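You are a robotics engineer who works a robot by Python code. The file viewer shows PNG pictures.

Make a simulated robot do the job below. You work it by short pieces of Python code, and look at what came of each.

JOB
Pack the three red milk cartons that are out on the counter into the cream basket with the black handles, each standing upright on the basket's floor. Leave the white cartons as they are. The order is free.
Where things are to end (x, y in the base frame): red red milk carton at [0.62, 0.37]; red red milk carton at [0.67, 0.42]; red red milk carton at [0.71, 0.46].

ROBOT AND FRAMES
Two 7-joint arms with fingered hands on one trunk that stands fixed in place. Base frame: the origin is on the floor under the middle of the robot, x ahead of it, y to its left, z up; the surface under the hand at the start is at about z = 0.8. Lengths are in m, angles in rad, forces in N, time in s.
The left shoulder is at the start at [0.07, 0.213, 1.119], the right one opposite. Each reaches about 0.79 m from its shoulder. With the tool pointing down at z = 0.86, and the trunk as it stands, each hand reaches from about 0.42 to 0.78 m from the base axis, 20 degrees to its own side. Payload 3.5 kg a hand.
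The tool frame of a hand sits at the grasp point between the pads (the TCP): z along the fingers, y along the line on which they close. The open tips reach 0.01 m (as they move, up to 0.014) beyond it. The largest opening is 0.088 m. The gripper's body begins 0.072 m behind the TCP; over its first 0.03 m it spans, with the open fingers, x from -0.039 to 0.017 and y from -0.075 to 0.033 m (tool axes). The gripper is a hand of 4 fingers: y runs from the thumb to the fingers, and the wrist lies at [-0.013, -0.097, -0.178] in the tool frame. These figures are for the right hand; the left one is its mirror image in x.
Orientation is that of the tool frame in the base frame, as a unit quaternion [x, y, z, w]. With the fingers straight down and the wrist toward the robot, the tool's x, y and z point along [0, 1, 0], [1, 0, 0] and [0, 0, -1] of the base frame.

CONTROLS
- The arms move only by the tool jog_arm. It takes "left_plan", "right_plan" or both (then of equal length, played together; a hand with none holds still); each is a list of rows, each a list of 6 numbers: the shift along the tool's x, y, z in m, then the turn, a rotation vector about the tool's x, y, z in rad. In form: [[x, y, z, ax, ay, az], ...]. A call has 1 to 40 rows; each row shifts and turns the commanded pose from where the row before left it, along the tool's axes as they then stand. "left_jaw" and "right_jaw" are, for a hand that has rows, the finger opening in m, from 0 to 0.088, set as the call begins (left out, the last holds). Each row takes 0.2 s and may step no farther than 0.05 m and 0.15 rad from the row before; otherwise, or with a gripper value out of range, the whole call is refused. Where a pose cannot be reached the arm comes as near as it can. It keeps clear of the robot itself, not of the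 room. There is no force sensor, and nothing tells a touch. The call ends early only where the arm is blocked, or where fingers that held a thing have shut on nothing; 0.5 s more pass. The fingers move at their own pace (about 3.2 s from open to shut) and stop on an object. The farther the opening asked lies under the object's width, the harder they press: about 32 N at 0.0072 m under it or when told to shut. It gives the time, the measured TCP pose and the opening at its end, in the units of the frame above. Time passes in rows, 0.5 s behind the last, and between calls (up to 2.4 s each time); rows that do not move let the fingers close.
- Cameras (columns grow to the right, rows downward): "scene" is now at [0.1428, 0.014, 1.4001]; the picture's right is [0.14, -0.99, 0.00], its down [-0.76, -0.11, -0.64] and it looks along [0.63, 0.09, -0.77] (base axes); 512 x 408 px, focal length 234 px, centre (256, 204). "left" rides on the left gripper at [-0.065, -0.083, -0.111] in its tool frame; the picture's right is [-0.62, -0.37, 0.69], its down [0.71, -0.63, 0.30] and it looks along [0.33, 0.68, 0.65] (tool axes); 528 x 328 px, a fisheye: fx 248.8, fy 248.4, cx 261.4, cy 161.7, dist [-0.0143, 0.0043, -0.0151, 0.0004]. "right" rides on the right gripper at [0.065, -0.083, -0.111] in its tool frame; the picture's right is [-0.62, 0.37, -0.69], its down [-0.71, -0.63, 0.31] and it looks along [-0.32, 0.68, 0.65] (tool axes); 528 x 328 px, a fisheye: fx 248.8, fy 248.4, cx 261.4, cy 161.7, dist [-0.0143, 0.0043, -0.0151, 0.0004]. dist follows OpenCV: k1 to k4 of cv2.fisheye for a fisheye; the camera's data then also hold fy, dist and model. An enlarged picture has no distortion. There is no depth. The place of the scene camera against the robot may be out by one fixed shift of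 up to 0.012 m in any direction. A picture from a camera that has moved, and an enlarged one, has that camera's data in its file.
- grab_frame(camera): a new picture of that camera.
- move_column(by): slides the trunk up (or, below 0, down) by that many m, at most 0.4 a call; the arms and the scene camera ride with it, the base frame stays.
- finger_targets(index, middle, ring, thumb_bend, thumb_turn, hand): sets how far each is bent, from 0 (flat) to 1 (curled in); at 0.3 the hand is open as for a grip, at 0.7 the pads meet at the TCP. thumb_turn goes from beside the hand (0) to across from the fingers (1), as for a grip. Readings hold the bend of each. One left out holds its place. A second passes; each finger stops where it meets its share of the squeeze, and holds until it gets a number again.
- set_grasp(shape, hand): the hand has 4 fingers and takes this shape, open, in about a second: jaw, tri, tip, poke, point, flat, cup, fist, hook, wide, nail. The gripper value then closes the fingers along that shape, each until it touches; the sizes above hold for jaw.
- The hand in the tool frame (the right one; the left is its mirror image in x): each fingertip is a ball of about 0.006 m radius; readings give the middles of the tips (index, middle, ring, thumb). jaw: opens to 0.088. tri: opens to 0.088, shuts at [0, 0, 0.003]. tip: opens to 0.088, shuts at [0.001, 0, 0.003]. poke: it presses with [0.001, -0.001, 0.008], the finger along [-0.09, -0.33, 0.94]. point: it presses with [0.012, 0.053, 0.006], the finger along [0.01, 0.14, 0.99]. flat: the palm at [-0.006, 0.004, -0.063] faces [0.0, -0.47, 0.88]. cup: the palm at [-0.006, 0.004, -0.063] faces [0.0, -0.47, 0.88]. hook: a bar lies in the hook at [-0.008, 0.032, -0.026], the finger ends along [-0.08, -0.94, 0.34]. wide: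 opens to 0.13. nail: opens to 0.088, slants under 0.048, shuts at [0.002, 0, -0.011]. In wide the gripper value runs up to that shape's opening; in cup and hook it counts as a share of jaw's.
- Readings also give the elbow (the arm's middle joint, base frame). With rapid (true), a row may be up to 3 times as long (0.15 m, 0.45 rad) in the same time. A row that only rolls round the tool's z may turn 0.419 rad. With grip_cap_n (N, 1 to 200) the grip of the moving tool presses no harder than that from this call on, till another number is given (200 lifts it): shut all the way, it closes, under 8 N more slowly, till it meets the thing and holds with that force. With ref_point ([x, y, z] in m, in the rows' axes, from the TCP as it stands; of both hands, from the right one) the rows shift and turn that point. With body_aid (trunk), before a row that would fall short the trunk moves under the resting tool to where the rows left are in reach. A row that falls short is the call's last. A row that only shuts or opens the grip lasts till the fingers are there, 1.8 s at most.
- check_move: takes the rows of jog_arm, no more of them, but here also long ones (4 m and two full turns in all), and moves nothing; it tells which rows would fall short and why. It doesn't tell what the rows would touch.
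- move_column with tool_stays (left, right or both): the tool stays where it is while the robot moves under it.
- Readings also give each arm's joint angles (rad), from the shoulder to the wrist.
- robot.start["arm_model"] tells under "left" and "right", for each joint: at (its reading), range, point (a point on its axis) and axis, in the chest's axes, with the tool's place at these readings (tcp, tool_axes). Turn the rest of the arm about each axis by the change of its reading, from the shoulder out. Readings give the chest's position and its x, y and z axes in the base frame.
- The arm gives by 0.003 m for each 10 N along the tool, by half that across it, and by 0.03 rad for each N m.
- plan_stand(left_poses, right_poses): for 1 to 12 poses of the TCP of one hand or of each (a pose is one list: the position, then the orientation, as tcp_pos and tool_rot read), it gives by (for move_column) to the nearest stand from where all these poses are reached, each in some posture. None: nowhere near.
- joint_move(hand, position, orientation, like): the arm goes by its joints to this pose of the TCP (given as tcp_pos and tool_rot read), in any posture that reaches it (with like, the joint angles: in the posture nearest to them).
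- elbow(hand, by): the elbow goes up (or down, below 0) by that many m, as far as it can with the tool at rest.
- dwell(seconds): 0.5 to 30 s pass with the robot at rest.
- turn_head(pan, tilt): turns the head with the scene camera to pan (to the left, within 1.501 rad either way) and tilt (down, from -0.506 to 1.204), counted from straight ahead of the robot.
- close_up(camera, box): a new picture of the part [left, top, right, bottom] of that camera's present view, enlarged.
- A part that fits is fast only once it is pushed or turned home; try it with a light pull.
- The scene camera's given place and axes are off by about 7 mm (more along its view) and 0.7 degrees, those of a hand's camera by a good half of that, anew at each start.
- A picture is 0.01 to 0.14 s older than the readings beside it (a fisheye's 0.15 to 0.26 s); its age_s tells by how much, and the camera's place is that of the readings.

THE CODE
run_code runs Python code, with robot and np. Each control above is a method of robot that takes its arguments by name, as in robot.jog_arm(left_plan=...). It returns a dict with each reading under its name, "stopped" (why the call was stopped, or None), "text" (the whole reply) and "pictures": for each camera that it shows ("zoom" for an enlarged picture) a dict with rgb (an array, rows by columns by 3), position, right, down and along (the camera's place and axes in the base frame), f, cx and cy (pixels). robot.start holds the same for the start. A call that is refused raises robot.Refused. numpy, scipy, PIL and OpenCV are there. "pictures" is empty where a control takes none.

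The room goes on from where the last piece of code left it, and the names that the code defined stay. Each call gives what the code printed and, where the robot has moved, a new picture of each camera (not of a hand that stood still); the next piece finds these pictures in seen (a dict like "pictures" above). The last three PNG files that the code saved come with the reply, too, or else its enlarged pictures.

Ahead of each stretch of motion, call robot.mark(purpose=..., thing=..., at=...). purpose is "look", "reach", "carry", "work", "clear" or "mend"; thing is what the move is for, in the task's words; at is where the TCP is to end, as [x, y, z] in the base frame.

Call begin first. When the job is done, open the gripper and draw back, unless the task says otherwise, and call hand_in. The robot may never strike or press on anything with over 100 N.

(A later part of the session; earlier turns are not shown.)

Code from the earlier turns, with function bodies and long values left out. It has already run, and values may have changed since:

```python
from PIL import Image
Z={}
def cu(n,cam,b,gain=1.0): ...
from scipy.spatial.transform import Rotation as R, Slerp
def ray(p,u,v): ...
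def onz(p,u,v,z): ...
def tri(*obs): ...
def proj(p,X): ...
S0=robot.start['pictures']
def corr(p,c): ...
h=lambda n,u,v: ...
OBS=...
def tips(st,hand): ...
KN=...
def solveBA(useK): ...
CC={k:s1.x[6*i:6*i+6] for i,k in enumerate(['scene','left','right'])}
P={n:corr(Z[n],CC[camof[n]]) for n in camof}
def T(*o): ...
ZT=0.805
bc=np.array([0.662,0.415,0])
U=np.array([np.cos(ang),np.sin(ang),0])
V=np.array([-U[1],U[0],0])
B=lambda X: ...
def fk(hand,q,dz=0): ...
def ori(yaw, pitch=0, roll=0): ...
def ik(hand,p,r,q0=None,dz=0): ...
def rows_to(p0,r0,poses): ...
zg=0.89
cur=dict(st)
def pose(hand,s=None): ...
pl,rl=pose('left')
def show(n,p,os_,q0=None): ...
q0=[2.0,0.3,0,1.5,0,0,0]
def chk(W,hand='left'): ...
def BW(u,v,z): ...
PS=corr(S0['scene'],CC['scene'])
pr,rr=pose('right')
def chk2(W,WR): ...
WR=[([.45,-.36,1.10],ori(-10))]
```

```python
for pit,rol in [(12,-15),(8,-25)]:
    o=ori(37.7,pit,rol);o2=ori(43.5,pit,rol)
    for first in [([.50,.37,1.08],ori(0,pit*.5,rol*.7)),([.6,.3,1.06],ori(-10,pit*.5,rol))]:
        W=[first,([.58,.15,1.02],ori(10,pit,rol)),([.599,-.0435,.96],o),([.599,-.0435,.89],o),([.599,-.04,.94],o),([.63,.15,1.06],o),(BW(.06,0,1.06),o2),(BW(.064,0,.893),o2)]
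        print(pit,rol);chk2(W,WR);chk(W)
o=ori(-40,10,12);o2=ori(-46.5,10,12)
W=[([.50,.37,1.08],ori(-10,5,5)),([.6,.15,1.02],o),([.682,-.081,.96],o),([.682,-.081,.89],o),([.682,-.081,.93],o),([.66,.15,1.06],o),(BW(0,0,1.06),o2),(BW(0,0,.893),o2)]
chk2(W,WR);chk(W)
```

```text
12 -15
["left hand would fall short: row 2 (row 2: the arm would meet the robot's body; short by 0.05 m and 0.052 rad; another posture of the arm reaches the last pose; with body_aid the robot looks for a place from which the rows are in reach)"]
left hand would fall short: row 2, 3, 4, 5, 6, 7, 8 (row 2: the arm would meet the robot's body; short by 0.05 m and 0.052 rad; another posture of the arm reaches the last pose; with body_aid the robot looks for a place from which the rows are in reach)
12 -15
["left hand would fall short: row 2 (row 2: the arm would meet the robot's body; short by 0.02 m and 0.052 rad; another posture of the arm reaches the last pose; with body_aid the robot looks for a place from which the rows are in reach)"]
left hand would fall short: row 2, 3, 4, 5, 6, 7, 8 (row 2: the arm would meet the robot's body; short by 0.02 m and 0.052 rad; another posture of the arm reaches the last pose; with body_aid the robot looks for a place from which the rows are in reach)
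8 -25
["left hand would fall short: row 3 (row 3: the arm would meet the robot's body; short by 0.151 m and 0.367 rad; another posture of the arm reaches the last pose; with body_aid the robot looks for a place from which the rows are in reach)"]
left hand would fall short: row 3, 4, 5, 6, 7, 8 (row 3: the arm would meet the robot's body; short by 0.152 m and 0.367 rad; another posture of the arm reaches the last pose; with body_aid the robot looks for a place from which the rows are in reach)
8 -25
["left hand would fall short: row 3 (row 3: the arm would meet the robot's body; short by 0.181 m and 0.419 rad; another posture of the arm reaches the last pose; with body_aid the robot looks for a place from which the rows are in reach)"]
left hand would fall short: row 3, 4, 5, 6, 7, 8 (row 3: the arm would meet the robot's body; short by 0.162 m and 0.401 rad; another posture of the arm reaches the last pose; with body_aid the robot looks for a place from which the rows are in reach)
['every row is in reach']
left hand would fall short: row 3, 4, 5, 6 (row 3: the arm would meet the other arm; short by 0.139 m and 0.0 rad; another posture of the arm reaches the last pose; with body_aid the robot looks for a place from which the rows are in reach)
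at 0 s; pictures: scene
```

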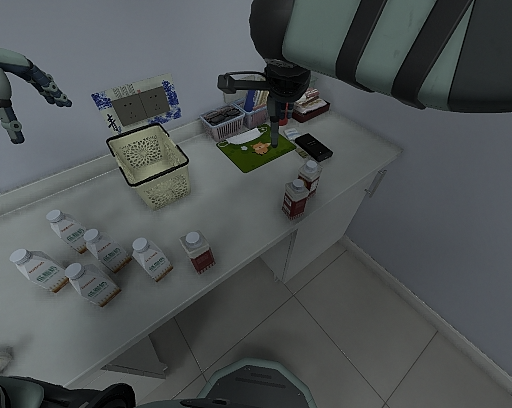

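```python
from scipy.ndimage import gaussian_filter1d
def path(p0,r0,W,v=0.045,w=0.13,blend=0.5,acc=2.0,dec=2.5,n=None):
    # polyline through W with rounded corners, eased at both ends; unit of s = one row at full pace
    ps=[np.array(p0)]+[np.array(p,float) for p,_ in W];rs=[r0]+[r for _,r in W]
    s=np.r_[0,np.cumsum([max(np.linalg.norm(ps[i+1]-ps[i])/v,(rs[i].inv()*rs[i+1]).magnitude()/w,1e-3) for i in range(len(W))])]
    g=np.linspace(0,s[-1],600)
    Y=np.c_[np.stack([np.interp(g,s,np.array(ps)[:,k]) for k in range(3)],1),(r0.inv()*Slerp(s,R.concatenate(rs))(g)).as_rotvec()]
    if len(W)>1 and blend>0:
        E=np.r_[2*Y[0]-Y[:0:-1],Y,2*Y[-1]-Y[-2::-1]]
        Y=gaussian_filter1d(E,min(blend/(g[1]),140),axis=0)[599:1199]
    N=n or int(np.ceil(s[-1]+(acc+dec)/2))
    t=np.linspace(0,N,N*50+1);vel=np.minimum(1,np.minimum(t/acc,(N-t)/dec));c=np.r_[0,np.cumsum((vel[1:]+vel[:-1])/2)];c=c/c[-1]*s[-1]
    out=[]
    for x in c[50::50]:
        y=np.array([np.interp(x,g,Y[:,k]) for k in range(6)]);out.append((y[:3],r0*R.from_rotvec(y[3:])))
    return out
def chkrows(**k):
    t=robot.check_move(**k)['text'];print([l for l in t.split('\n') if 'fingertips' not in l])
RP=path(pr,rr,[([.47,-.36,1.11],ori(-10))],acc=1.5)
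rrows=rows_to(pr,rr,RP)
for pit,rol in [(1,-15),(2,-12),(0,-18)]:
  o=ori(37.7,pit,rol);o2=ori(43.5,pit,rol)
  for nm,W in [('direct',[([.599,-.0435,.975],o)]),('arc',[([.57,.27,1.07],ori(8,0,rol*.6)),([.599,-.0435,.975],o)]),('arc2',[([.58,.28,1.06],ori(0,0,rol*.5)),([.61,.08,1.0],ori(12,0,rol)),([.599,-.0435,.975],o)]),('arc3',[([.62,.30,1.08],ori(20,0,rol*.5)),([.64,.1,1.0],ori(35,0,rol)),([.599,-.0435,.975],o)])]:
    L=path(pl,rl,W)
    a=rows_to(pl,rl,L+[([.599,-.0435,.90],o),([.599,-.04,.94],o),([.63,.15,1.07],o),(BW(.06,0,1.07),o2),(BW(.066,0,.90),o2)])
    print(pit,rol,nm,len(L),len(rrows),end=' ');chkrows(left_plan=a,right_plan=rrows+[[0.]*6]*(len(a)-len(rrows)))
```

```text
1 -15 direct 14 11 ["left hand would fall short: row 3, 4, 5, 6, 7, 8, 9, 10, 11, 12, 13, 14, 15, 16, 17 (row 3: the arm would meet the robot's body; short by 0.007 m and 0.017 rad; another posture of the arm reaches the last pose; with body_aid the robot looks for a place from which the rows are in reach)"]
1 -15 arc 15 11 ["left hand would fall short: row 9 (row 9: the arm would meet the robot's body; short by 0.033 m and 0.052 rad; another posture of the arm reaches the last pose; with body_aid the robot looks for a place from which the rows are in reach)"]
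1 -15 arc2 16 11 ["left hand would fall short: row 13 (row 13: the arm would meet the robot's body; short by 0.023 m and 0.087 rad; another posture of the arm reaches the last pose; with body_aid the robot looks for a place from which the rows are in reach)"]
1 -15 arc3 16 11 ["left hand would fall short: row 9 (row 9: the arm would meet the robot's body; short by 0.023 m and 0.035 rad; another posture of the arm reaches the last pose; with body_aid the robot looks for a place from which the rows are in reach)"]
2 -12 direct 14 11 ["left hand would fall short: row 3, 4, 5, 6, 7, 8, 9, 10, 11, 12, 13, 14, 15, 16, 17, 18 (row 3: the arm would meet the robot's body; short by 0.011 m and 0.017 rad; another posture of the arm reaches the last pose; with body_aid the robot looks for a place from which the rows are in reach)"]
2 -12 arc 15 11 ["left hand would fall short: row 8 (row 8: the arm would meet the robot's body; short by 0.01 m and 0.017 rad; another posture of the arm reaches the last pose; with body_aid the robot looks for a place from which the rows are in reach)"]
2 -12 arc2 16 11 ["left hand would fall short: row 12 (row 12: the arm would meet the robot's body; short by 0.008 m and 0.017 rad; another posture of the arm reaches the last pose; with body_aid the robot looks for a place from which the rows are in reach)"]
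2 -12 arc3 16 11 ["left hand would fall short: row 9 (row 9: the arm would meet the robot's body; short by 0.032 m and 0.035 rad; another posture of the arm reaches the last pose; with body_aid the robot looks for a place from which the rows are in reach)"]
0 -18 direct 14 11 ["left hand would fall short: row 3, 4, 5, 6, 7, 8, 9, 10, 11, 12, 13, 14, 15, 16, 17 (row 3: the arm would meet the robot's body; short by 0.01 m and 0.017 rad; another posture of the arm reaches the last pose; with body_aid the robot looks for a place from which the rows are in reach)"]
0 -18 arc 15 11 ["left hand would fall short: row 10 (row 10: the arm would meet the robot's body; short by 0.032 m and 0.052 rad; another posture of the arm reaches the last pose; with body_aid the robot looks for a place from which the rows are in reach)"]
0 -18 arc2 16 11 ["left hand would fall short: row 13 (row 13: the arm would meet the robot's body; short by 0.01 m and 0.035 rad; another posture of the arm reaches the last pose; with body_aid the robot looks for a place from which the rows are in reach)"]
0 -18 arc3 16 11 ["left hand would fall short: row 12 (row 12: the arm would meet the robot's body; short by 0.011 m and 0.0 rad; another posture of the arm reaches the last pose; with body_aid the robot looks for a place from which the rows are in reach)"]
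at 0 s; pictures: scene
```

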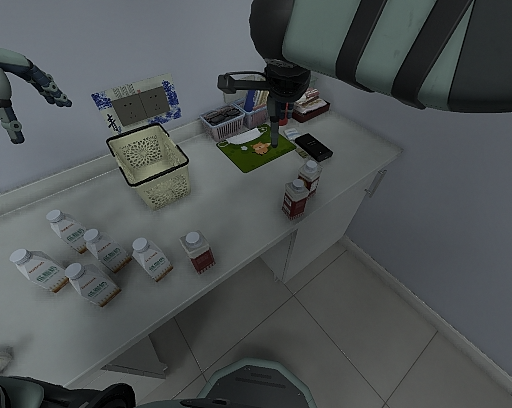

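```python
qs=np.array(cur['left_joint angles'])
for o in [(37.7,1,-15),(37.7,0,-18)]:
  for z in (0.99,0.90):
    sol=[]
    for q3 in np.linspace(-.2,1.4,7):
        q,e=ik('left',np.array([.601,-.047,z]),ori(*o),[2.0,-.35,q3,.9,q3+.3,0,.4])
        sol.append(np.r_[e*1000,q,fk('left',q)[2][3]])
    print(o,z);print(np.array(sol).round(2))
q,e=ik('left',np.array([.601,-.047,.99]),ori(37.7,1,-15),[2.0,-.35,1.1,.9,1.35,0,.4])
for t in np.linspace(0,1,11):
    p,r,pts=fk('left',qs+(q-qs)*t);print(p.round(3),r.apply([0,0,1]).round(2),pts[3].round(2))
```

```text
(37.7, 1, -15) 0.99
[[ 0.    2.28 -0.4   0.68  1.18  0.94 -0.35  0.74  0.29  0.08  1.27]
 [ 0.    2.28 -0.4   0.68  1.18  0.94 -0.35  0.74  0.29  0.08  1.27]
 [ 0.    2.26 -0.39  0.71  1.17  0.98 -0.33  0.72  0.29  0.08  1.27]
 [ 0.    2.18 -0.33  0.87  1.11  1.14 -0.21  0.59  0.3   0.1   1.26]
 [ 0.    2.1  -0.29  1.02  1.05  1.27 -0.08  0.49  0.32  0.1   1.24]
 [ 0.    2.03 -0.26  1.16  0.99  1.37  0.05  0.4   0.32  0.11  1.23]
 [ 0.    1.98 -0.25  1.25  0.96  1.43  0.14  0.35  0.33  0.11  1.22]]
(37.7, 1, -15) 0.9
[[ 0.    2.05 -0.4   0.69  1.16  0.98 -0.14  0.77  0.32  0.08  1.22]
 [ 0.    2.05 -0.4   0.69  1.16  0.98 -0.14  0.77  0.32  0.08  1.22]
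 [ 0.    2.04 -0.4   0.7   1.16  0.99 -0.13  0.76  0.32  0.08  1.22]
 [ 0.    2.   -0.36  0.8   1.13  1.07 -0.06  0.69  0.32  0.09  1.21]
 [ 0.    1.93 -0.31  0.94  1.08  1.18  0.06  0.58  0.33  0.1   1.2 ]
 [ 0.    1.86 -0.27  1.08  1.04  1.27  0.18  0.5   0.34  0.11  1.18]
 [ 0.    1.81 -0.25  1.17  1.01  1.32  0.26  0.44  0.34  0.11  1.17]]
(37.7, 0, -18) 0.99
[[ 0.    2.34 -0.4   0.61  1.28  0.79 -0.35  0.88  0.28  0.08  1.29]
 [ 0.    2.34 -0.4   0.61  1.28  0.79 -0.35  0.88  0.28  0.08  1.29]
 [ 0.    2.27 -0.34  0.73  1.24  0.94 -0.27  0.77  0.29  0.1   1.28]
 [ 0.    2.19 -0.28  0.89  1.19  1.1  -0.16  0.65  0.31  0.11  1.26]
 [ 0.    2.11 -0.23  1.04  1.13  1.23 -0.04  0.54  0.32  0.12  1.25]
 [ 0.    2.03 -0.2   1.19  1.08  1.34  0.09  0.46  0.33  0.13  1.23]
 [ 0.    1.98 -0.19  1.28  1.05  1.4   0.18  0.41  0.33  0.13  1.22]]
(37.7, 0, -18) 0.9
[[ 0.    2.1  -0.4   0.62  1.25  0.85 -0.14  0.89  0.31  0.08  1.23]
 [ 0.    2.1  -0.39  0.63  1.25  0.86 -0.13  0.88  0.31  0.08  1.23]
 [ 0.    2.08 -0.38  0.67  1.24  0.9  -0.11  0.85  0.31  0.09  1.23]
 [ 0.    2.01 -0.31  0.81  1.2   1.03 -0.01  0.73  0.33  0.1   1.22]
 [ 0.    1.93 -0.25  0.96  1.16  1.14  0.11  0.63  0.34  0.12  1.2 ]
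 [ 0.    1.86 -0.21  1.1   1.12  1.24  0.22  0.54  0.35  0.13  1.19]
 [ 0.    1.81 -0.19  1.19  1.09  1.29  0.3   0.49  0.35  0.13  1.18]]
[0.418 0.371 1.199] [ 0.  0. -1.] [0.14 0.19 1.41]
[0.486 0.351 1.177] [-0.01  0.07 -1.  ] [0.17 0.18 1.4 ]
[0.549 0.315 1.151] [ 0.02  0.13 -0.99] [0.2  0.18 1.38]
[0.602 0.265 1.122] [ 0.06  0.15 -0.99] [0.22 0.17 1.37]
[0.642 0.206 1.094] [ 0.12  0.13 -0.98] [0.24 0.16 1.35]
[0.666 0.144 1.069] [ 0.18  0.09 -0.98] [0.26 0.15 1.33]
[0.676 0.083 1.047] [ 0.22  0.03 -0.97] [0.28 0.14 1.31]
[0.672 0.032 1.03 ] [ 0.25 -0.04 -0.97] [0.3  0.13 1.29]
[ 0.657 -0.008  1.016] [ 0.25 -0.11 -0.96] [0.31 0.12 1.27]
[ 0.633 -0.034  1.003] [ 0.23 -0.16 -0.96] [0.32 0.12 1.25]
[ 0.601 -0.047  0.99 ] [ 0.17 -0.19 -0.97] [0.32 0.11 1.23]
at 0 s; pictures: none, as the robot has not moved
```

```python
def upd(r):
    cur.update({k:v for k,v in r.items() if k not in('pictures',)})
    print('stopped:',r['stopped'],'| t',r.get('clock'))
    for k in ['left_tcp_pos','left_tool_rot','left_grip_width','left_bend','left_fingertips','left_joint angles','chest position']:print('  ',k,r.get(k))
    return r
chkrows(right_plan=rrows)
robot.mark(purpose='clear',thing='right arm out of the way of the red milk cartons',at=[.47,-.36,1.11])
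r=upd(robot.jog_arm(right_plan=rrows));print(r['right_tcp_pos'],r['right_elbow'])
if r['stopped'] is None:
    o=ori(37.7,0,-16);pg=np.array([.6020,-.0462,.975])
    q,e=ik('left',pg,o,[2.1,-.28,1.0,1.1,1.22,0,.55])
    robot.mark(purpose='reach',thing='red milk carton',at=[.602,-.046,.902])
    r=upd(robot.joint_move(hand='left',position=pg.tolist(),orientation=o.as_quat().tolist(),like=q.tolist()))
```

```text
['every row is in reach']
stopped: None | t 2.8
   left_tcp_pos [0.4216, 0.3699, 1.1975]
   left_tool_rot [0.707, 0.707, -0.001, -0.001]
   left_grip_width 0.0879
   left_bend [0.3, 0.3, 0.3, 0.3, 0.97]
   left_fingertips [[-0.005, 0.0492, 0.0022], [0.009, 0.0506, 0.0029], [0.0232, 0.0501, -0.0001], [-0.0003, -0.0502, 0.0011]]
   left_joint angles [2.962, -0.155, -1.028, 1.785, -1.014, -0.635, -0.035]
   chest position [0.0033, -0.0015, 1.1193]
[0.4714, -0.3638, 1.1075] [0.1299, -0.4479, 1.2891]
stopped: None | t 7.0
   left_tcp_pos [0.6026, -0.0468, 0.975]
   left_tool_rot [0.435, 0.89, -0.06, 0.125]
   left_grip_width 0.0876
   left_bend [0.3, 0.3, 0.3, 0.3, 0.97]
   left_fingertips [[-0.005, 0.0492, 0.0022], [0.009, 0.0506, 0.0029], [0.0232, 0.0501, -0.0001], [-0.0003, -0.0502, 0.0011]]
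   left_joint angles [2.1, -0.26, 0.995, 1.126, 1.216, -0.066, 0.552]
   chest position [0.0028, -0.0026, 1.1178]
at 7 s; pictures: scene, right, left
```

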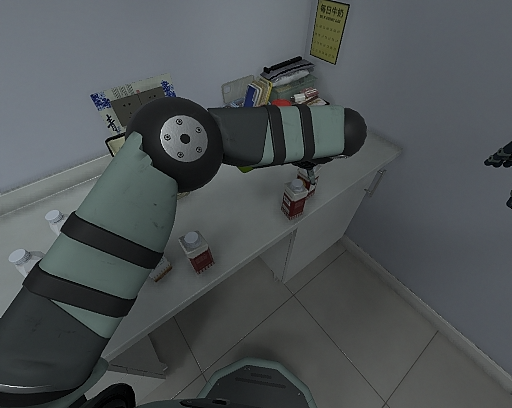

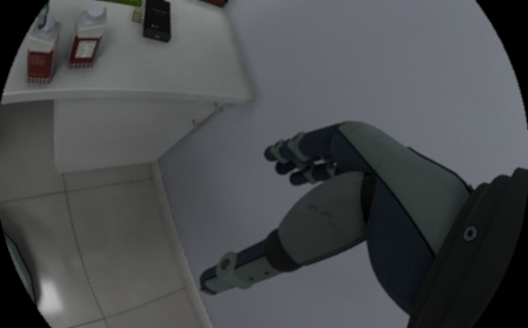

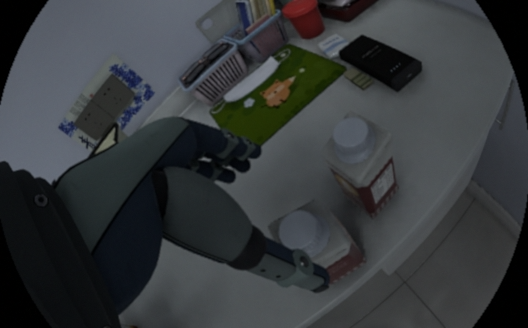

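```python
from PIL import ImageDraw
def carton(x,y,back,z0=ZT):
    a=np.radians(back);b=np.array([np.cos(a),np.sin(a),0]);s=np.array([-b[1],b[0],0]);c=np.array([x,y,z0]);hw=.0258
    bot=[c+hw*(i*b+j*s) for i,j in[(1,1),(1,-1),(-1,-1),(-1,1)]]
    top=[c+.025*(i*b+j*s)+[0,0,.116 if i>0 else .103] for i,j in[(1,1),(1,-1),(-1,-1),(-1,1)]]
    L=[np.array(bot+bot[:1]),np.array(top+top[:1])]+[np.array([p,q]) for p,q in zip(bot,top)]
    t=np.linspace(0,2*np.pi,30);L.append(c+[0,0,.13]+.0155*np.c_[np.cos(t),np.sin(t),0*t]);return L
def view(n,cam,box,lines=(),gain=1.8,pts=()):
    p=robot.close_up(camera=cam,box=box)['pictures']['zoom'];Z[n]=p;P[n]=corr(p,CC[cam])
    im=np.clip(p['rgb']*float(gain),0,255).astype(np.uint8);im=Image.fromarray(im).resize((im.shape[1]*2,im.shape[0]*2),Image.LANCZOS);d=ImageDraw.Draw(im)
    for l in lines:d.line([tuple(x) for x in proj(P[n],l)*2],fill=(0,255,0),width=1)
    for X in pts:
        u,v=proj(P[n],X)[0]*2;d.ellipse([u-3,v-3,u+3,v+3],fill=(255,255,0))
    im.save(n+'.png')
L23=carton(.5993,-.0435,127.7)+carton(.682,-.081,-39.9)
view('L2','left',[250,100,410,300],L23,pts=tips(cur,'left'))
view('R2','right',[15,0,125,90],L23,pts=tips(cur,'left'))
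view('S2','scene',[265,150,340,225],L23,pts=tips(cur,'left'))
```

```text
at 7 s; pictures: L2.png, R2.png, S2.png
```

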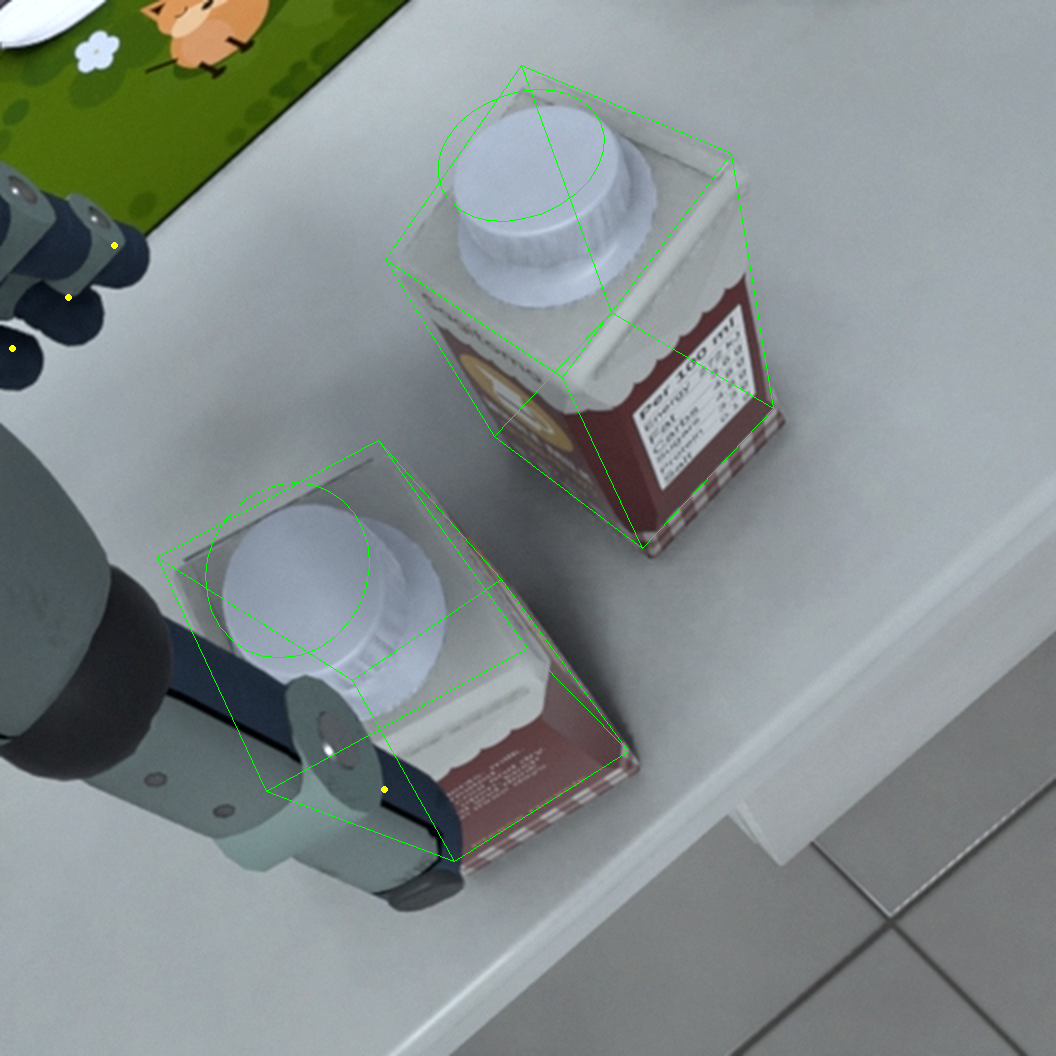

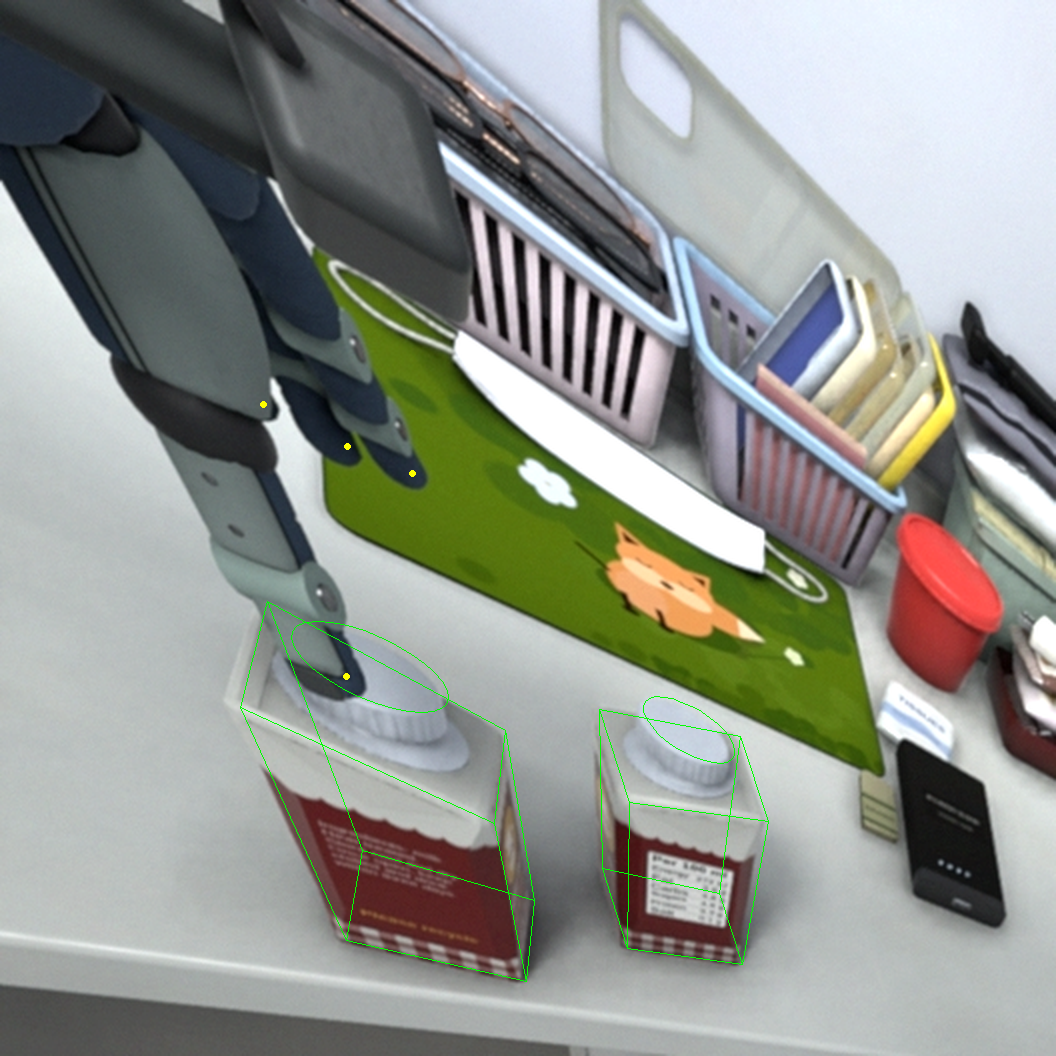

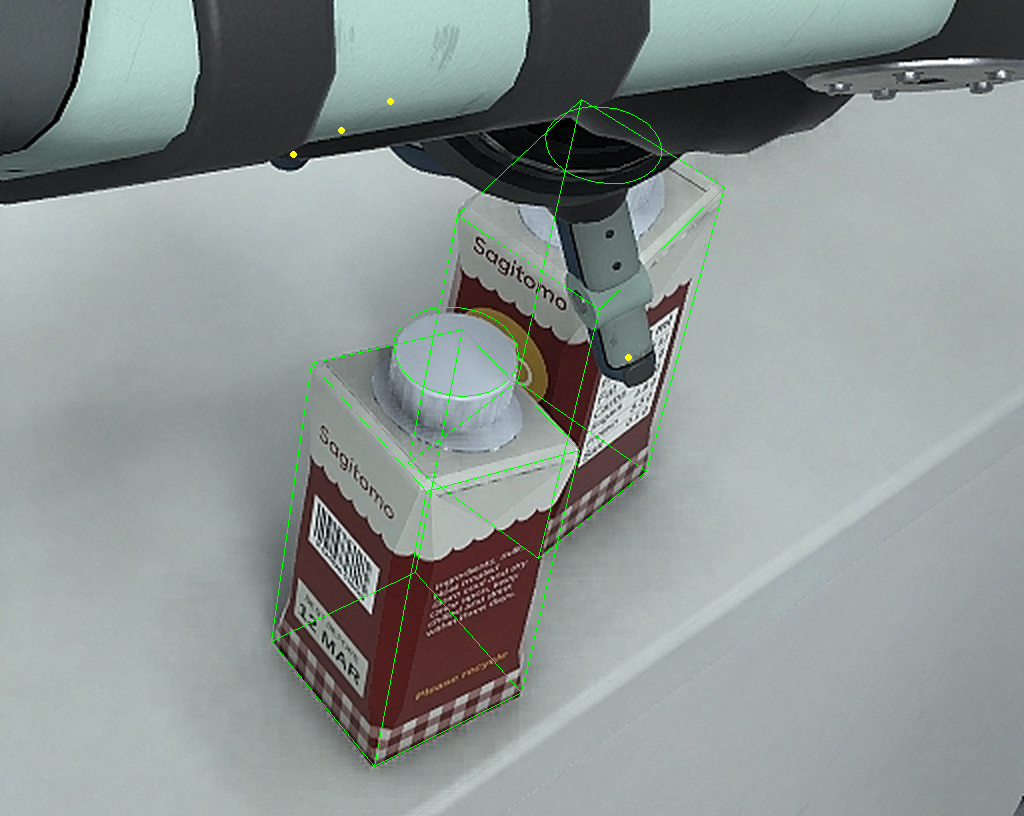

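```python
camof={n:('left' if n[0]=='L' else 'right' if n[0]=='R' else 'scene') for n in Z}
OBS['cap2']+=[h('L2',304,587),h('R2',375,674),h('S2',454,353)]
OBS['cap3']+=[h('L2',537,171),h('R2',689,737)]
OBS['c2a']+=[h('R2',338,939),h('S2',374,766)]
OBS['fl']+=[h('L2',97,51),h('R2',548,484)]
OBS['nose']+=[h('R2',666,585)]
OBS['stick']+=[h('L2',146,72),h('R2',576,543)]
OBS['fl2']+=[h('R2',797,578)]
OBS['c2c']=[('r23',265,347),h('L2',640,768),h('R2',525,981),h('S2',522,696)]
OBS['c3a']=[('r23',327,237),h('L2',785,423),h('R2',742,965)]
OBS['c3b']=[h('L2',652,559),h('R2',625,949)]
OBS['seal']=[h('Swall',502,279),h('Lwall',360,682),h('Rb',647,178)]
KN+=[(h('L2',121,258),tips(cur,'left')[0]),(h('L2',73,316),tips(cur,'left')[1]),(h('L2',16,362),tips(cur,'left')[2]),(h('R2',412,473),tips(cur,'left')[0]),(h('R2',345,449),tips(cur,'left')[1])]
names=list(OBS)
s1=solveBA(True)
CC={k:s1.x[6*i:6*i+6] for i,k in enumerate(['scene','left','right'])}
P={n:corr(Z[n],CC[camof[n]]) for n in camof}
ZT=s1.x[18]
zc=s1.x[19+5]
print(onz(P['L2'],152,293.5,zc),onz(P['L2'],537/2,171/2,zc),onz(P['L2'],320,384,ZT))
```

```text
cost 36.736196171084025 table 0.8041956906727882
[[ 0.0027  0.0065  0.005  -0.0141  0.0061  0.0067]
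 [-0.0025 -0.0005  0.0005 -0.0022  0.0011  0.0027]
 [ 0.0019  0.0001 -0.0001 -0.0014  0.0048 -0.0008]]
cap1 [0.3952 0.1882 0.9338]
cap2 [ 0.5983 -0.0459  0.9335]
cap3 [ 0.6809 -0.0837  0.9331]
ff [0.746  0.4911 0.8609]
fn [0.5808 0.3356 0.863 ]
ffl [0.716  0.5262 0.898 ]
ffr [0.7794 0.4596 0.8974]
fnl [0.546  0.3671 0.8975]
fnr [0.6092 0.2994 0.8985]
c1b [0.3594 0.1882 0.8045]
c2a [ 0.5622 -0.0406  0.8059]
c2b [ 0.6037 -0.0103  0.805 ]
wA [0.3611 0.2956 0.9421]
wB [0.3687 0.4135 0.9421]
wC [0.4075 0.5349 0.9419]
wD [0.2862 0.4018 0.9418]
wE [0.3013 0.5367 0.9417]
nose [0.9018 0.0954 0.8072]
fl [0.8914 0.156  0.8065]
fl2 [1.0293 0.0969 0.8071]
dot [0.7895 0.1062 0.8072]
stick [0.8686 0.1219 0.8065]
c2c [ 0.5927 -0.0821  0.8068]
c3a [ 0.6825 -0.1198  0.8067]
c3b [ 0.645  -0.0861  0.8041]
seal [0.8478 0.4861 1.0333]
[ 0.5983 -0.046   0.9335] [ 0.6806 -0.0839  0.9335] [ 0.5928 -0.0817  0.8042]
at 7 s; pictures: none, as the robot has not moved
```

```python
cmd=[pg.copy(),ori(37.7,0,-16)]
def go(W,jaw=None,cap=None,check=True,hold=0,**k):
    L=path(cmd[0],cmd[1],W,**k);a=rows_to(cmd[0],cmd[1],L)+[[0.]*6]*hold
    if check:
        t=robot.check_move(left_plan=a)['text']
        if 'every row is in reach' not in t: print('NOT MOVED',t);return None
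    kw={}
    if jaw is not None:kw['left_jaw']=jaw
    if cap is not None:kw['grip_cap_n']=cap
    r=upd(robot.jog_arm(left_plan=a,**kw));cmd[:]=[np.array(W[-1][0],float),W[-1][1]]
    p,q=pose('left');print('rows',len(a),'err',p-cmd[0],np.degrees((q*cmd[1].inv()).as_rotvec()))
    return r
def jaw(w,cap=None,n=1):
    kw={} if cap is None else {'grip_cap_n':cap}
    return upd(robot.jog_arm(left_plan=[[0.]*6]*n,left_jaw=w,**kw))
robot.mark(purpose='reach',thing='red milk carton',at=[.601,-.048,.904])
r=go([([.6005,-.0473,.904],ori(37.7,0,-16))],jaw=0.074,v=0.03,acc=1.5,dec=2)
if r and r['stopped'] is None: jaw(0.0,cap=15)
view('L3','left',[170,100,380,300],carton(.5983,-.046,127.7,ZT),pts=tips(cur,'left'))
view('R3','right',[15,0,125,90],carton(.5983,-.046,127.7,ZT),pts=tips(cur,'left'))
```

```text
stopped: None | t 8.5
   left_tcp_pos [0.5999, -0.0477, 0.9051]
   left_tool_rot [0.435, 0.89, -0.06, 0.125]
   left_grip_width 0.0751
   left_bend [0.37, 0.36, 0.36, 0.36, 0.98]
   left_fingertips [[-0.005, 0.0434, 0.0032], [0.009, 0.0428, 0.0033], [0.0233, 0.0444, 0.0004], [-0.0003, -0.0443, 0.0034]]
   left_joint angles [1.965, -0.283, 0.929, 1.15, 1.15, 0.045, 0.632]
   chest position [0.0029, -0.0026, 1.1178]
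rows 5 err [-0.0006 -0.0004  0.0011] [ 0.1197 -0.0485  0.2202]
stopped: None | t 10.6
   left_tcp_pos [0.6012, -0.0477, 0.9031]
   left_tool_rot [0.435, 0.89, -0.06, 0.125]
   left_grip_width 0.0444
   left_bend [0.51, 0.51, 0.51, 0.51, 0.99]
   left_fingertips [[-0.0043, 0.0275, 0.0033], [0.0088, 0.0274, 0.0029], [0.0233, 0.0274, 0.0005], [-0.0006, -0.031, 0.0025]]
   left_joint angles [1.963, -0.283, 0.929, 1.148, 1.15, 0.045, 0.632]
   chest position [0.0031, -0.0026, 1.1178]
at 11 s; pictures: scene, left, L3.png, R3.png
```

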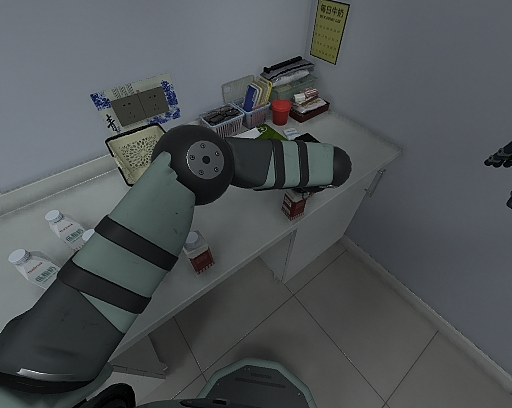

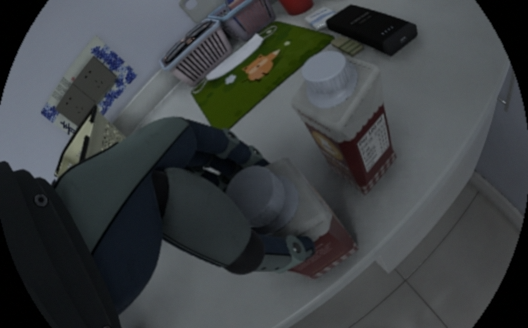

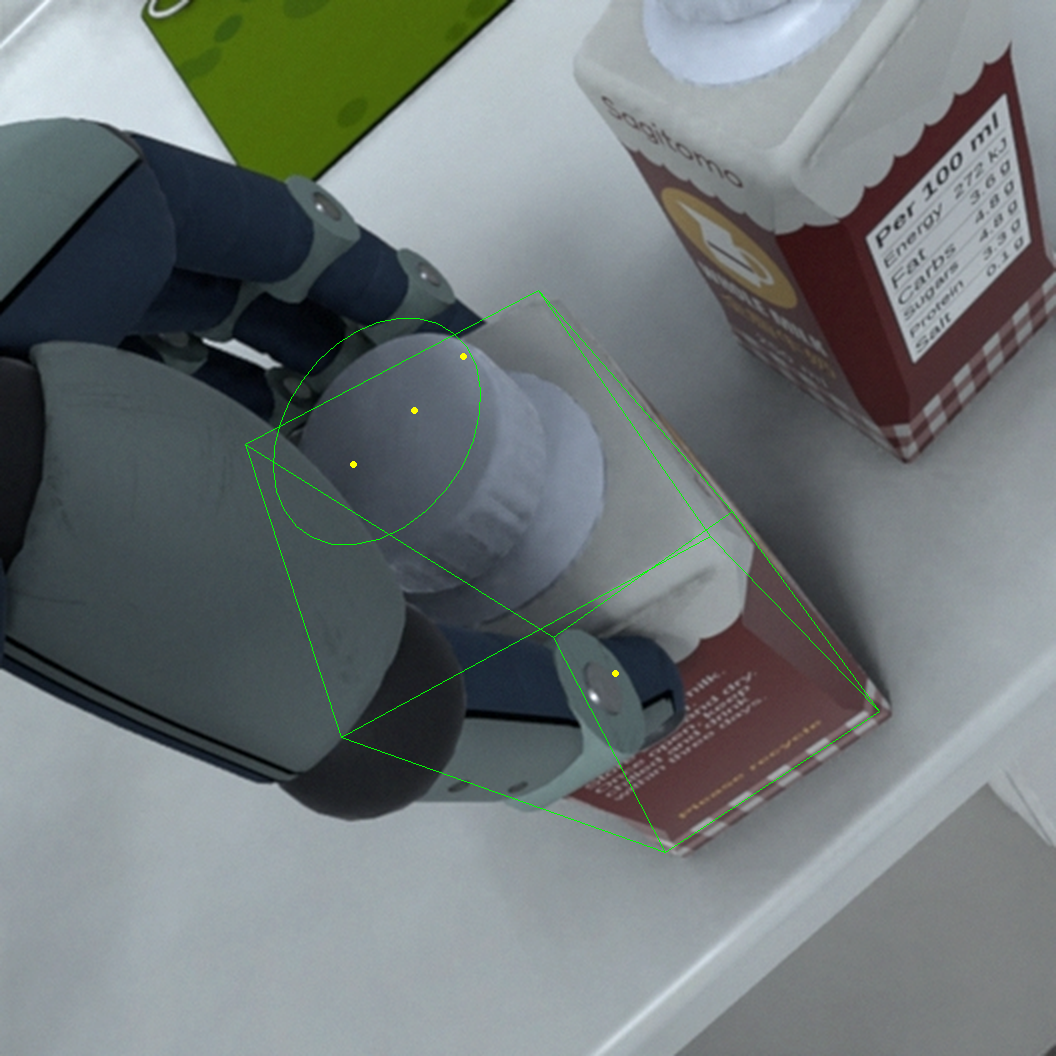

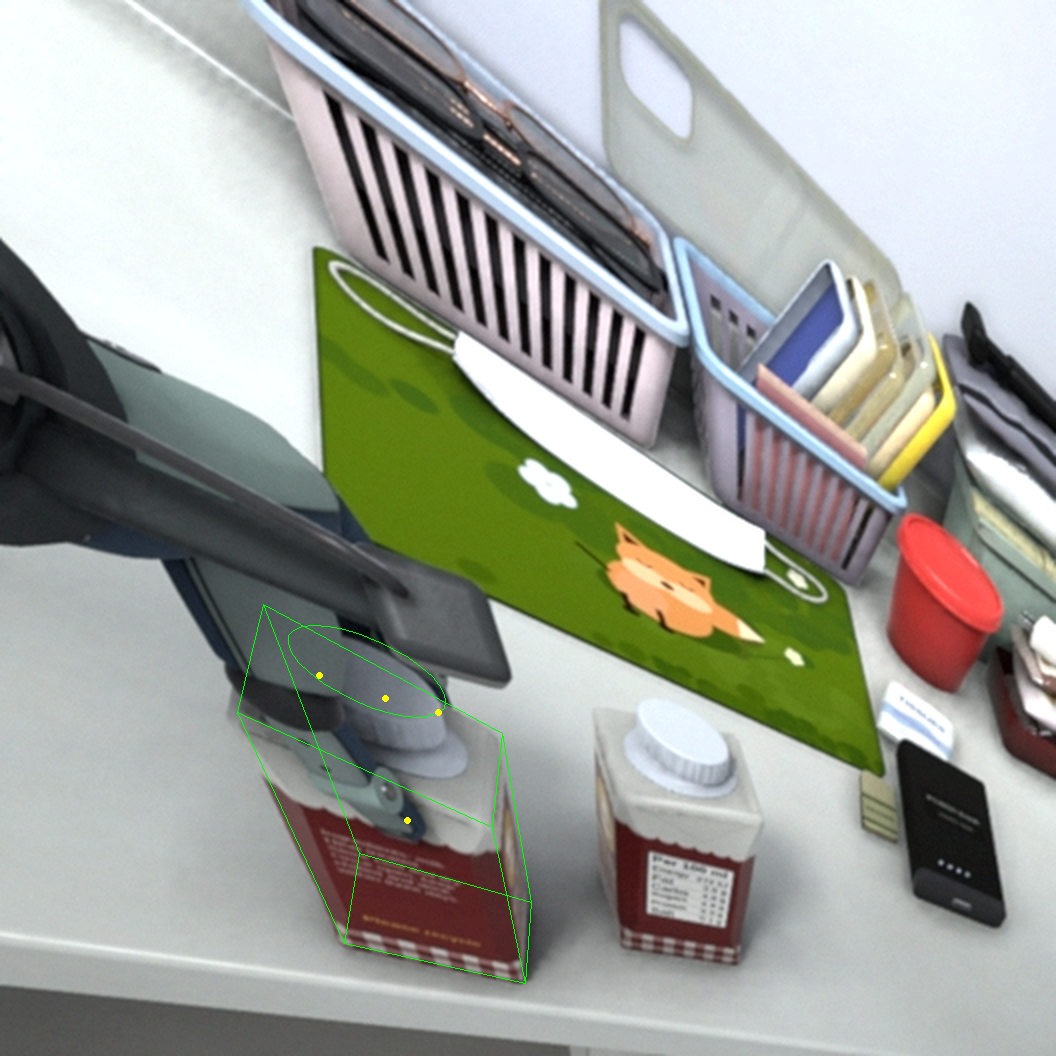

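```python
bc=np.array([.663,.4133,0]);ang=np.radians(43.3);U=np.array([np.cos(ang),np.sin(ang),0]);V=np.array([-U[1],U[0],0])
G2=pose('left');base2=G2[1].inv().apply(np.array([.5975,-.0468,ZT])-G2[0])
o2=ori(43.3,0,-16)
tgt=BW(.064,0,ZT+.003)-o2.apply(base2);print(tgt)
robot.mark(purpose='carry',thing='red milk carton',at=tgt.round(3).tolist())
up=lambda p,z:np.array([p[0],p[1],z])
r=go([([.599,-.043,.96],cmd[1]),([.63,.15,1.08],ori(40,0,-16)),(up(tgt,1.082)-.03*U-.02*V,o2),(up(tgt,1.05)-.004*U,o2)],v=0.042,blend=.6)
def basket():
    rect=lambda a,b,z:np.array([BW(i*a,j*b,z) for i,j in[(1,1),(1,-1),(-1,-1),(-1,1),(1,1)]])
    return [rect(.107,.068,ZT+.003),rect(.118,.078,.944)]
def held(base,back0,G):
    p,q=pose('left');b0=G[0]+G[1].apply(base)
    return [p+(q*G[1].inv()).apply(l-G[0]) for l in carton(b0[0],b0[1],back0,b0[2])]
view('L4','left',[170,100,380,300],held(base2,127.7,G2))
view('L5','left',[230,60,460,328],basket())
view('S4','scene',[85,60,215,220],basket()+held(base2,127.7,G2))
```

```text
[0.7134 0.4569 0.9061]
stopped: None | t 14.6
   left_tcp_pos [0.7125, 0.4559, 1.0469]
   left_tool_rot [0.393, 0.909, -0.057, 0.128]
   left_grip_width 0.0441
   left_bend [0.51, 0.51, 0.5, 0.5, 1.0]
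   left_fingertips [[-0.0043, 0.0275, 0.0033], [0.0088, 0.0274, 0.0029], [0.0233, 0.0274, 0.0005], [-0.0002, -0.031, 0.0021]]
   left_joint angles [1.929, 0.374, 0.323, 0.29, 0.62, -0.775, -0.183]
   chest position [0.0046, -0.0002, 1.1179]
rows 17 err [ 0.002   0.0018 -0.0031] [-0.1953  0.0536 -0.0861]
at 15 s; pictures: scene, left, L4.png, L5.png, S4.png
```

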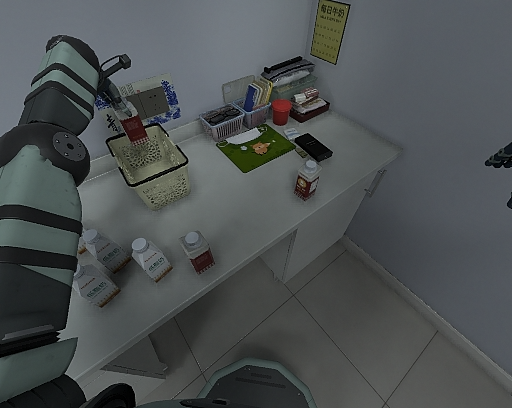

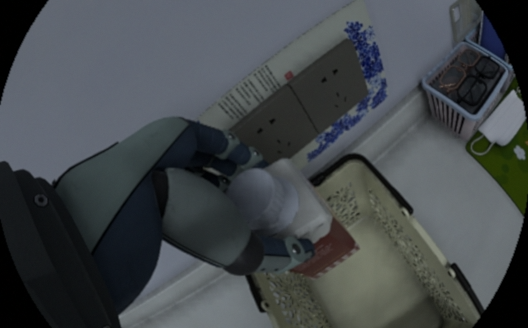

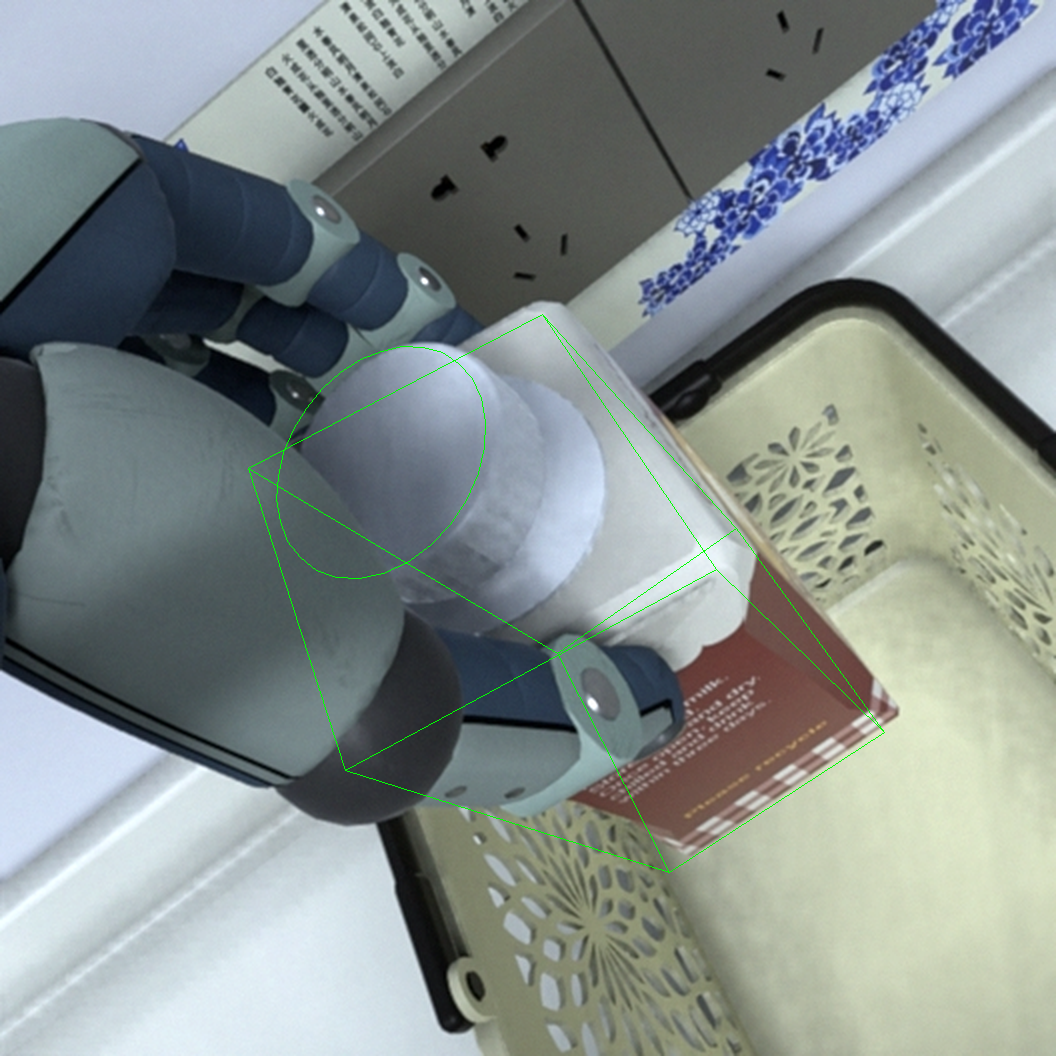

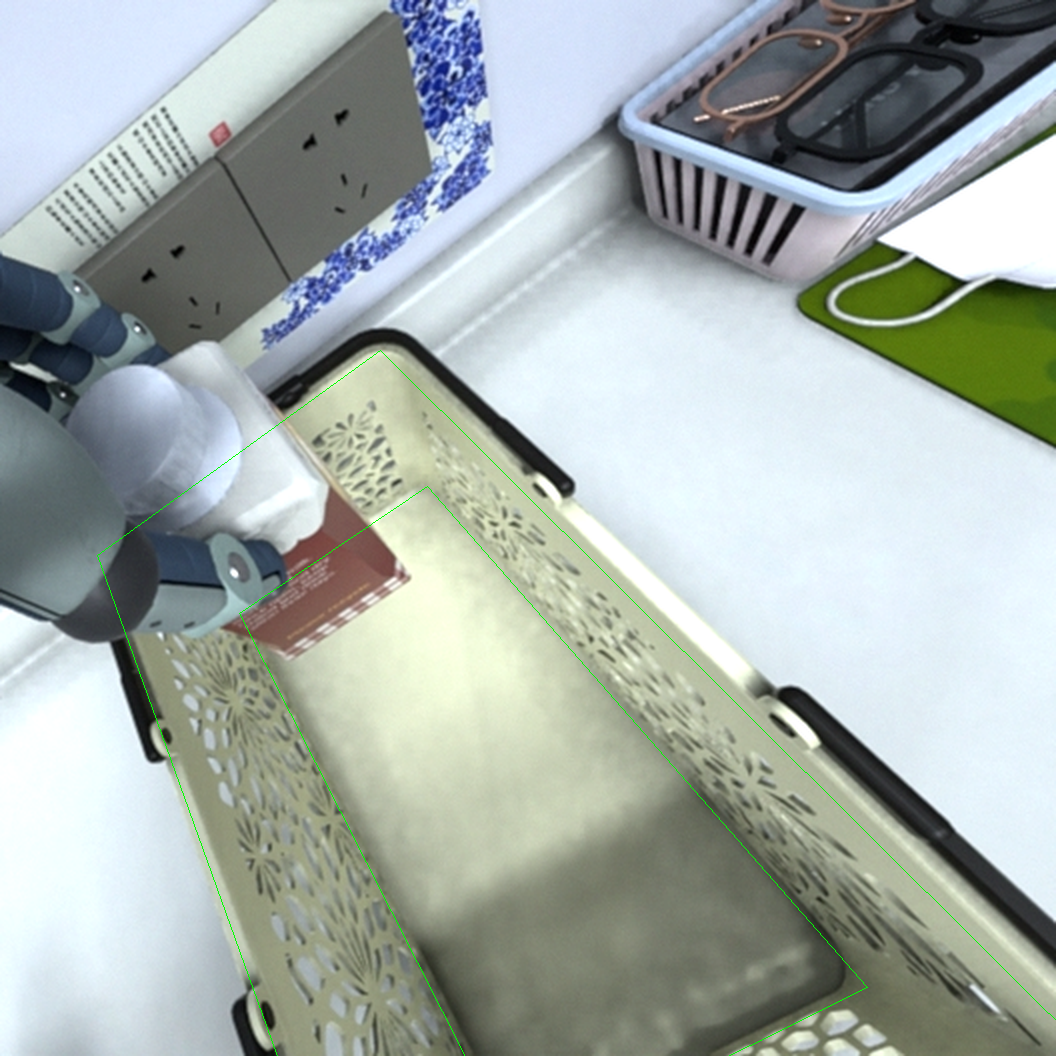

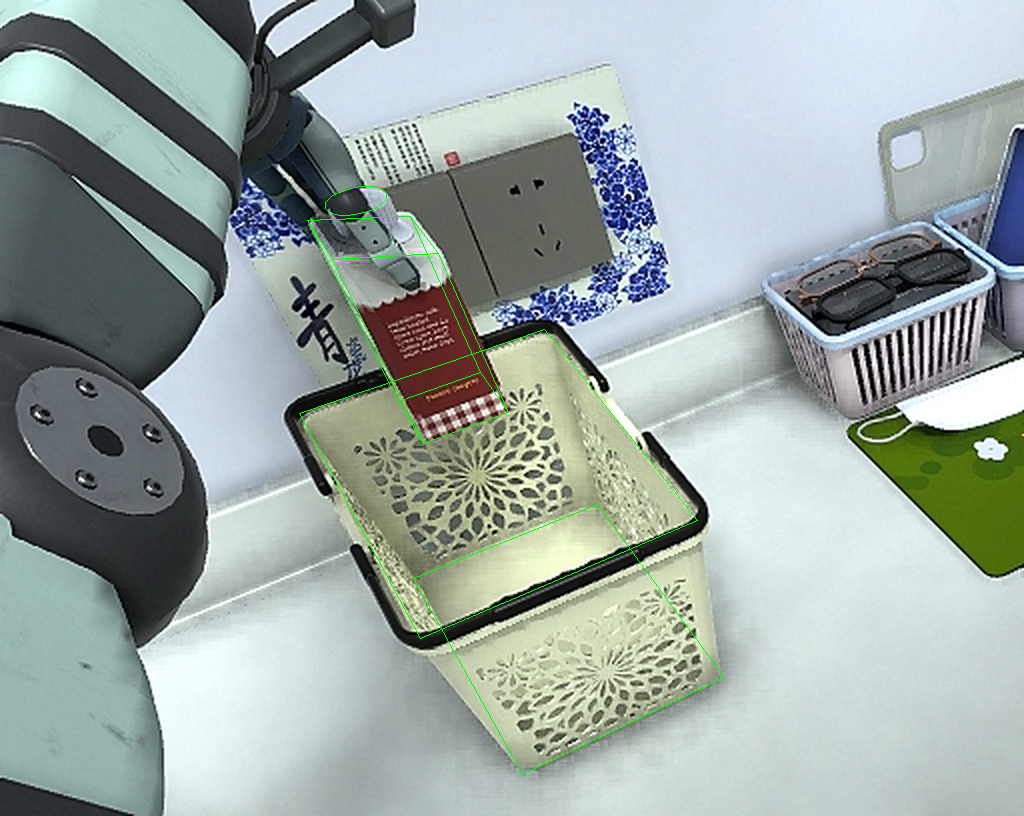

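```python
r=go([(up(tgt,.9075)-.001*U,o2)],v=0.032,acc=1.5,dec=4)
view('L6','left',[170,100,380,300],held(base2,127.7,G2))
view('L7','left',[200,20,528,328],basket())
view('S6','scene',[85,100,215,220],basket()+held(base2,127.7,G2))
```

```text
stopped: None | t 16.6
   left_tcp_pos [0.7141, 0.4578, 0.9068]
   left_tool_rot [0.392, 0.909, -0.057, 0.129]
   left_grip_width 0.0443
   left_bend [0.51, 0.51, 0.5, 0.5, 1.0]
   left_fingertips [[-0.0043, 0.0275, 0.0033], [0.0088, 0.0274, 0.0029], [0.0233, 0.0274, 0.0005], [-0.0002, -0.031, 0.0021]]
   left_joint angles [1.782, 0.503, 0.536, 0.557, 0.52, -0.382, -0.178]
   chest position [0.0043, -0.0002, 1.1178]
rows 8 err [ 0.0014  0.0016 -0.0007] [-0.2549 -0.0442  0.0244]
at 17 s; pictures: scene, left, L6.png, L7.png, S6.png
```

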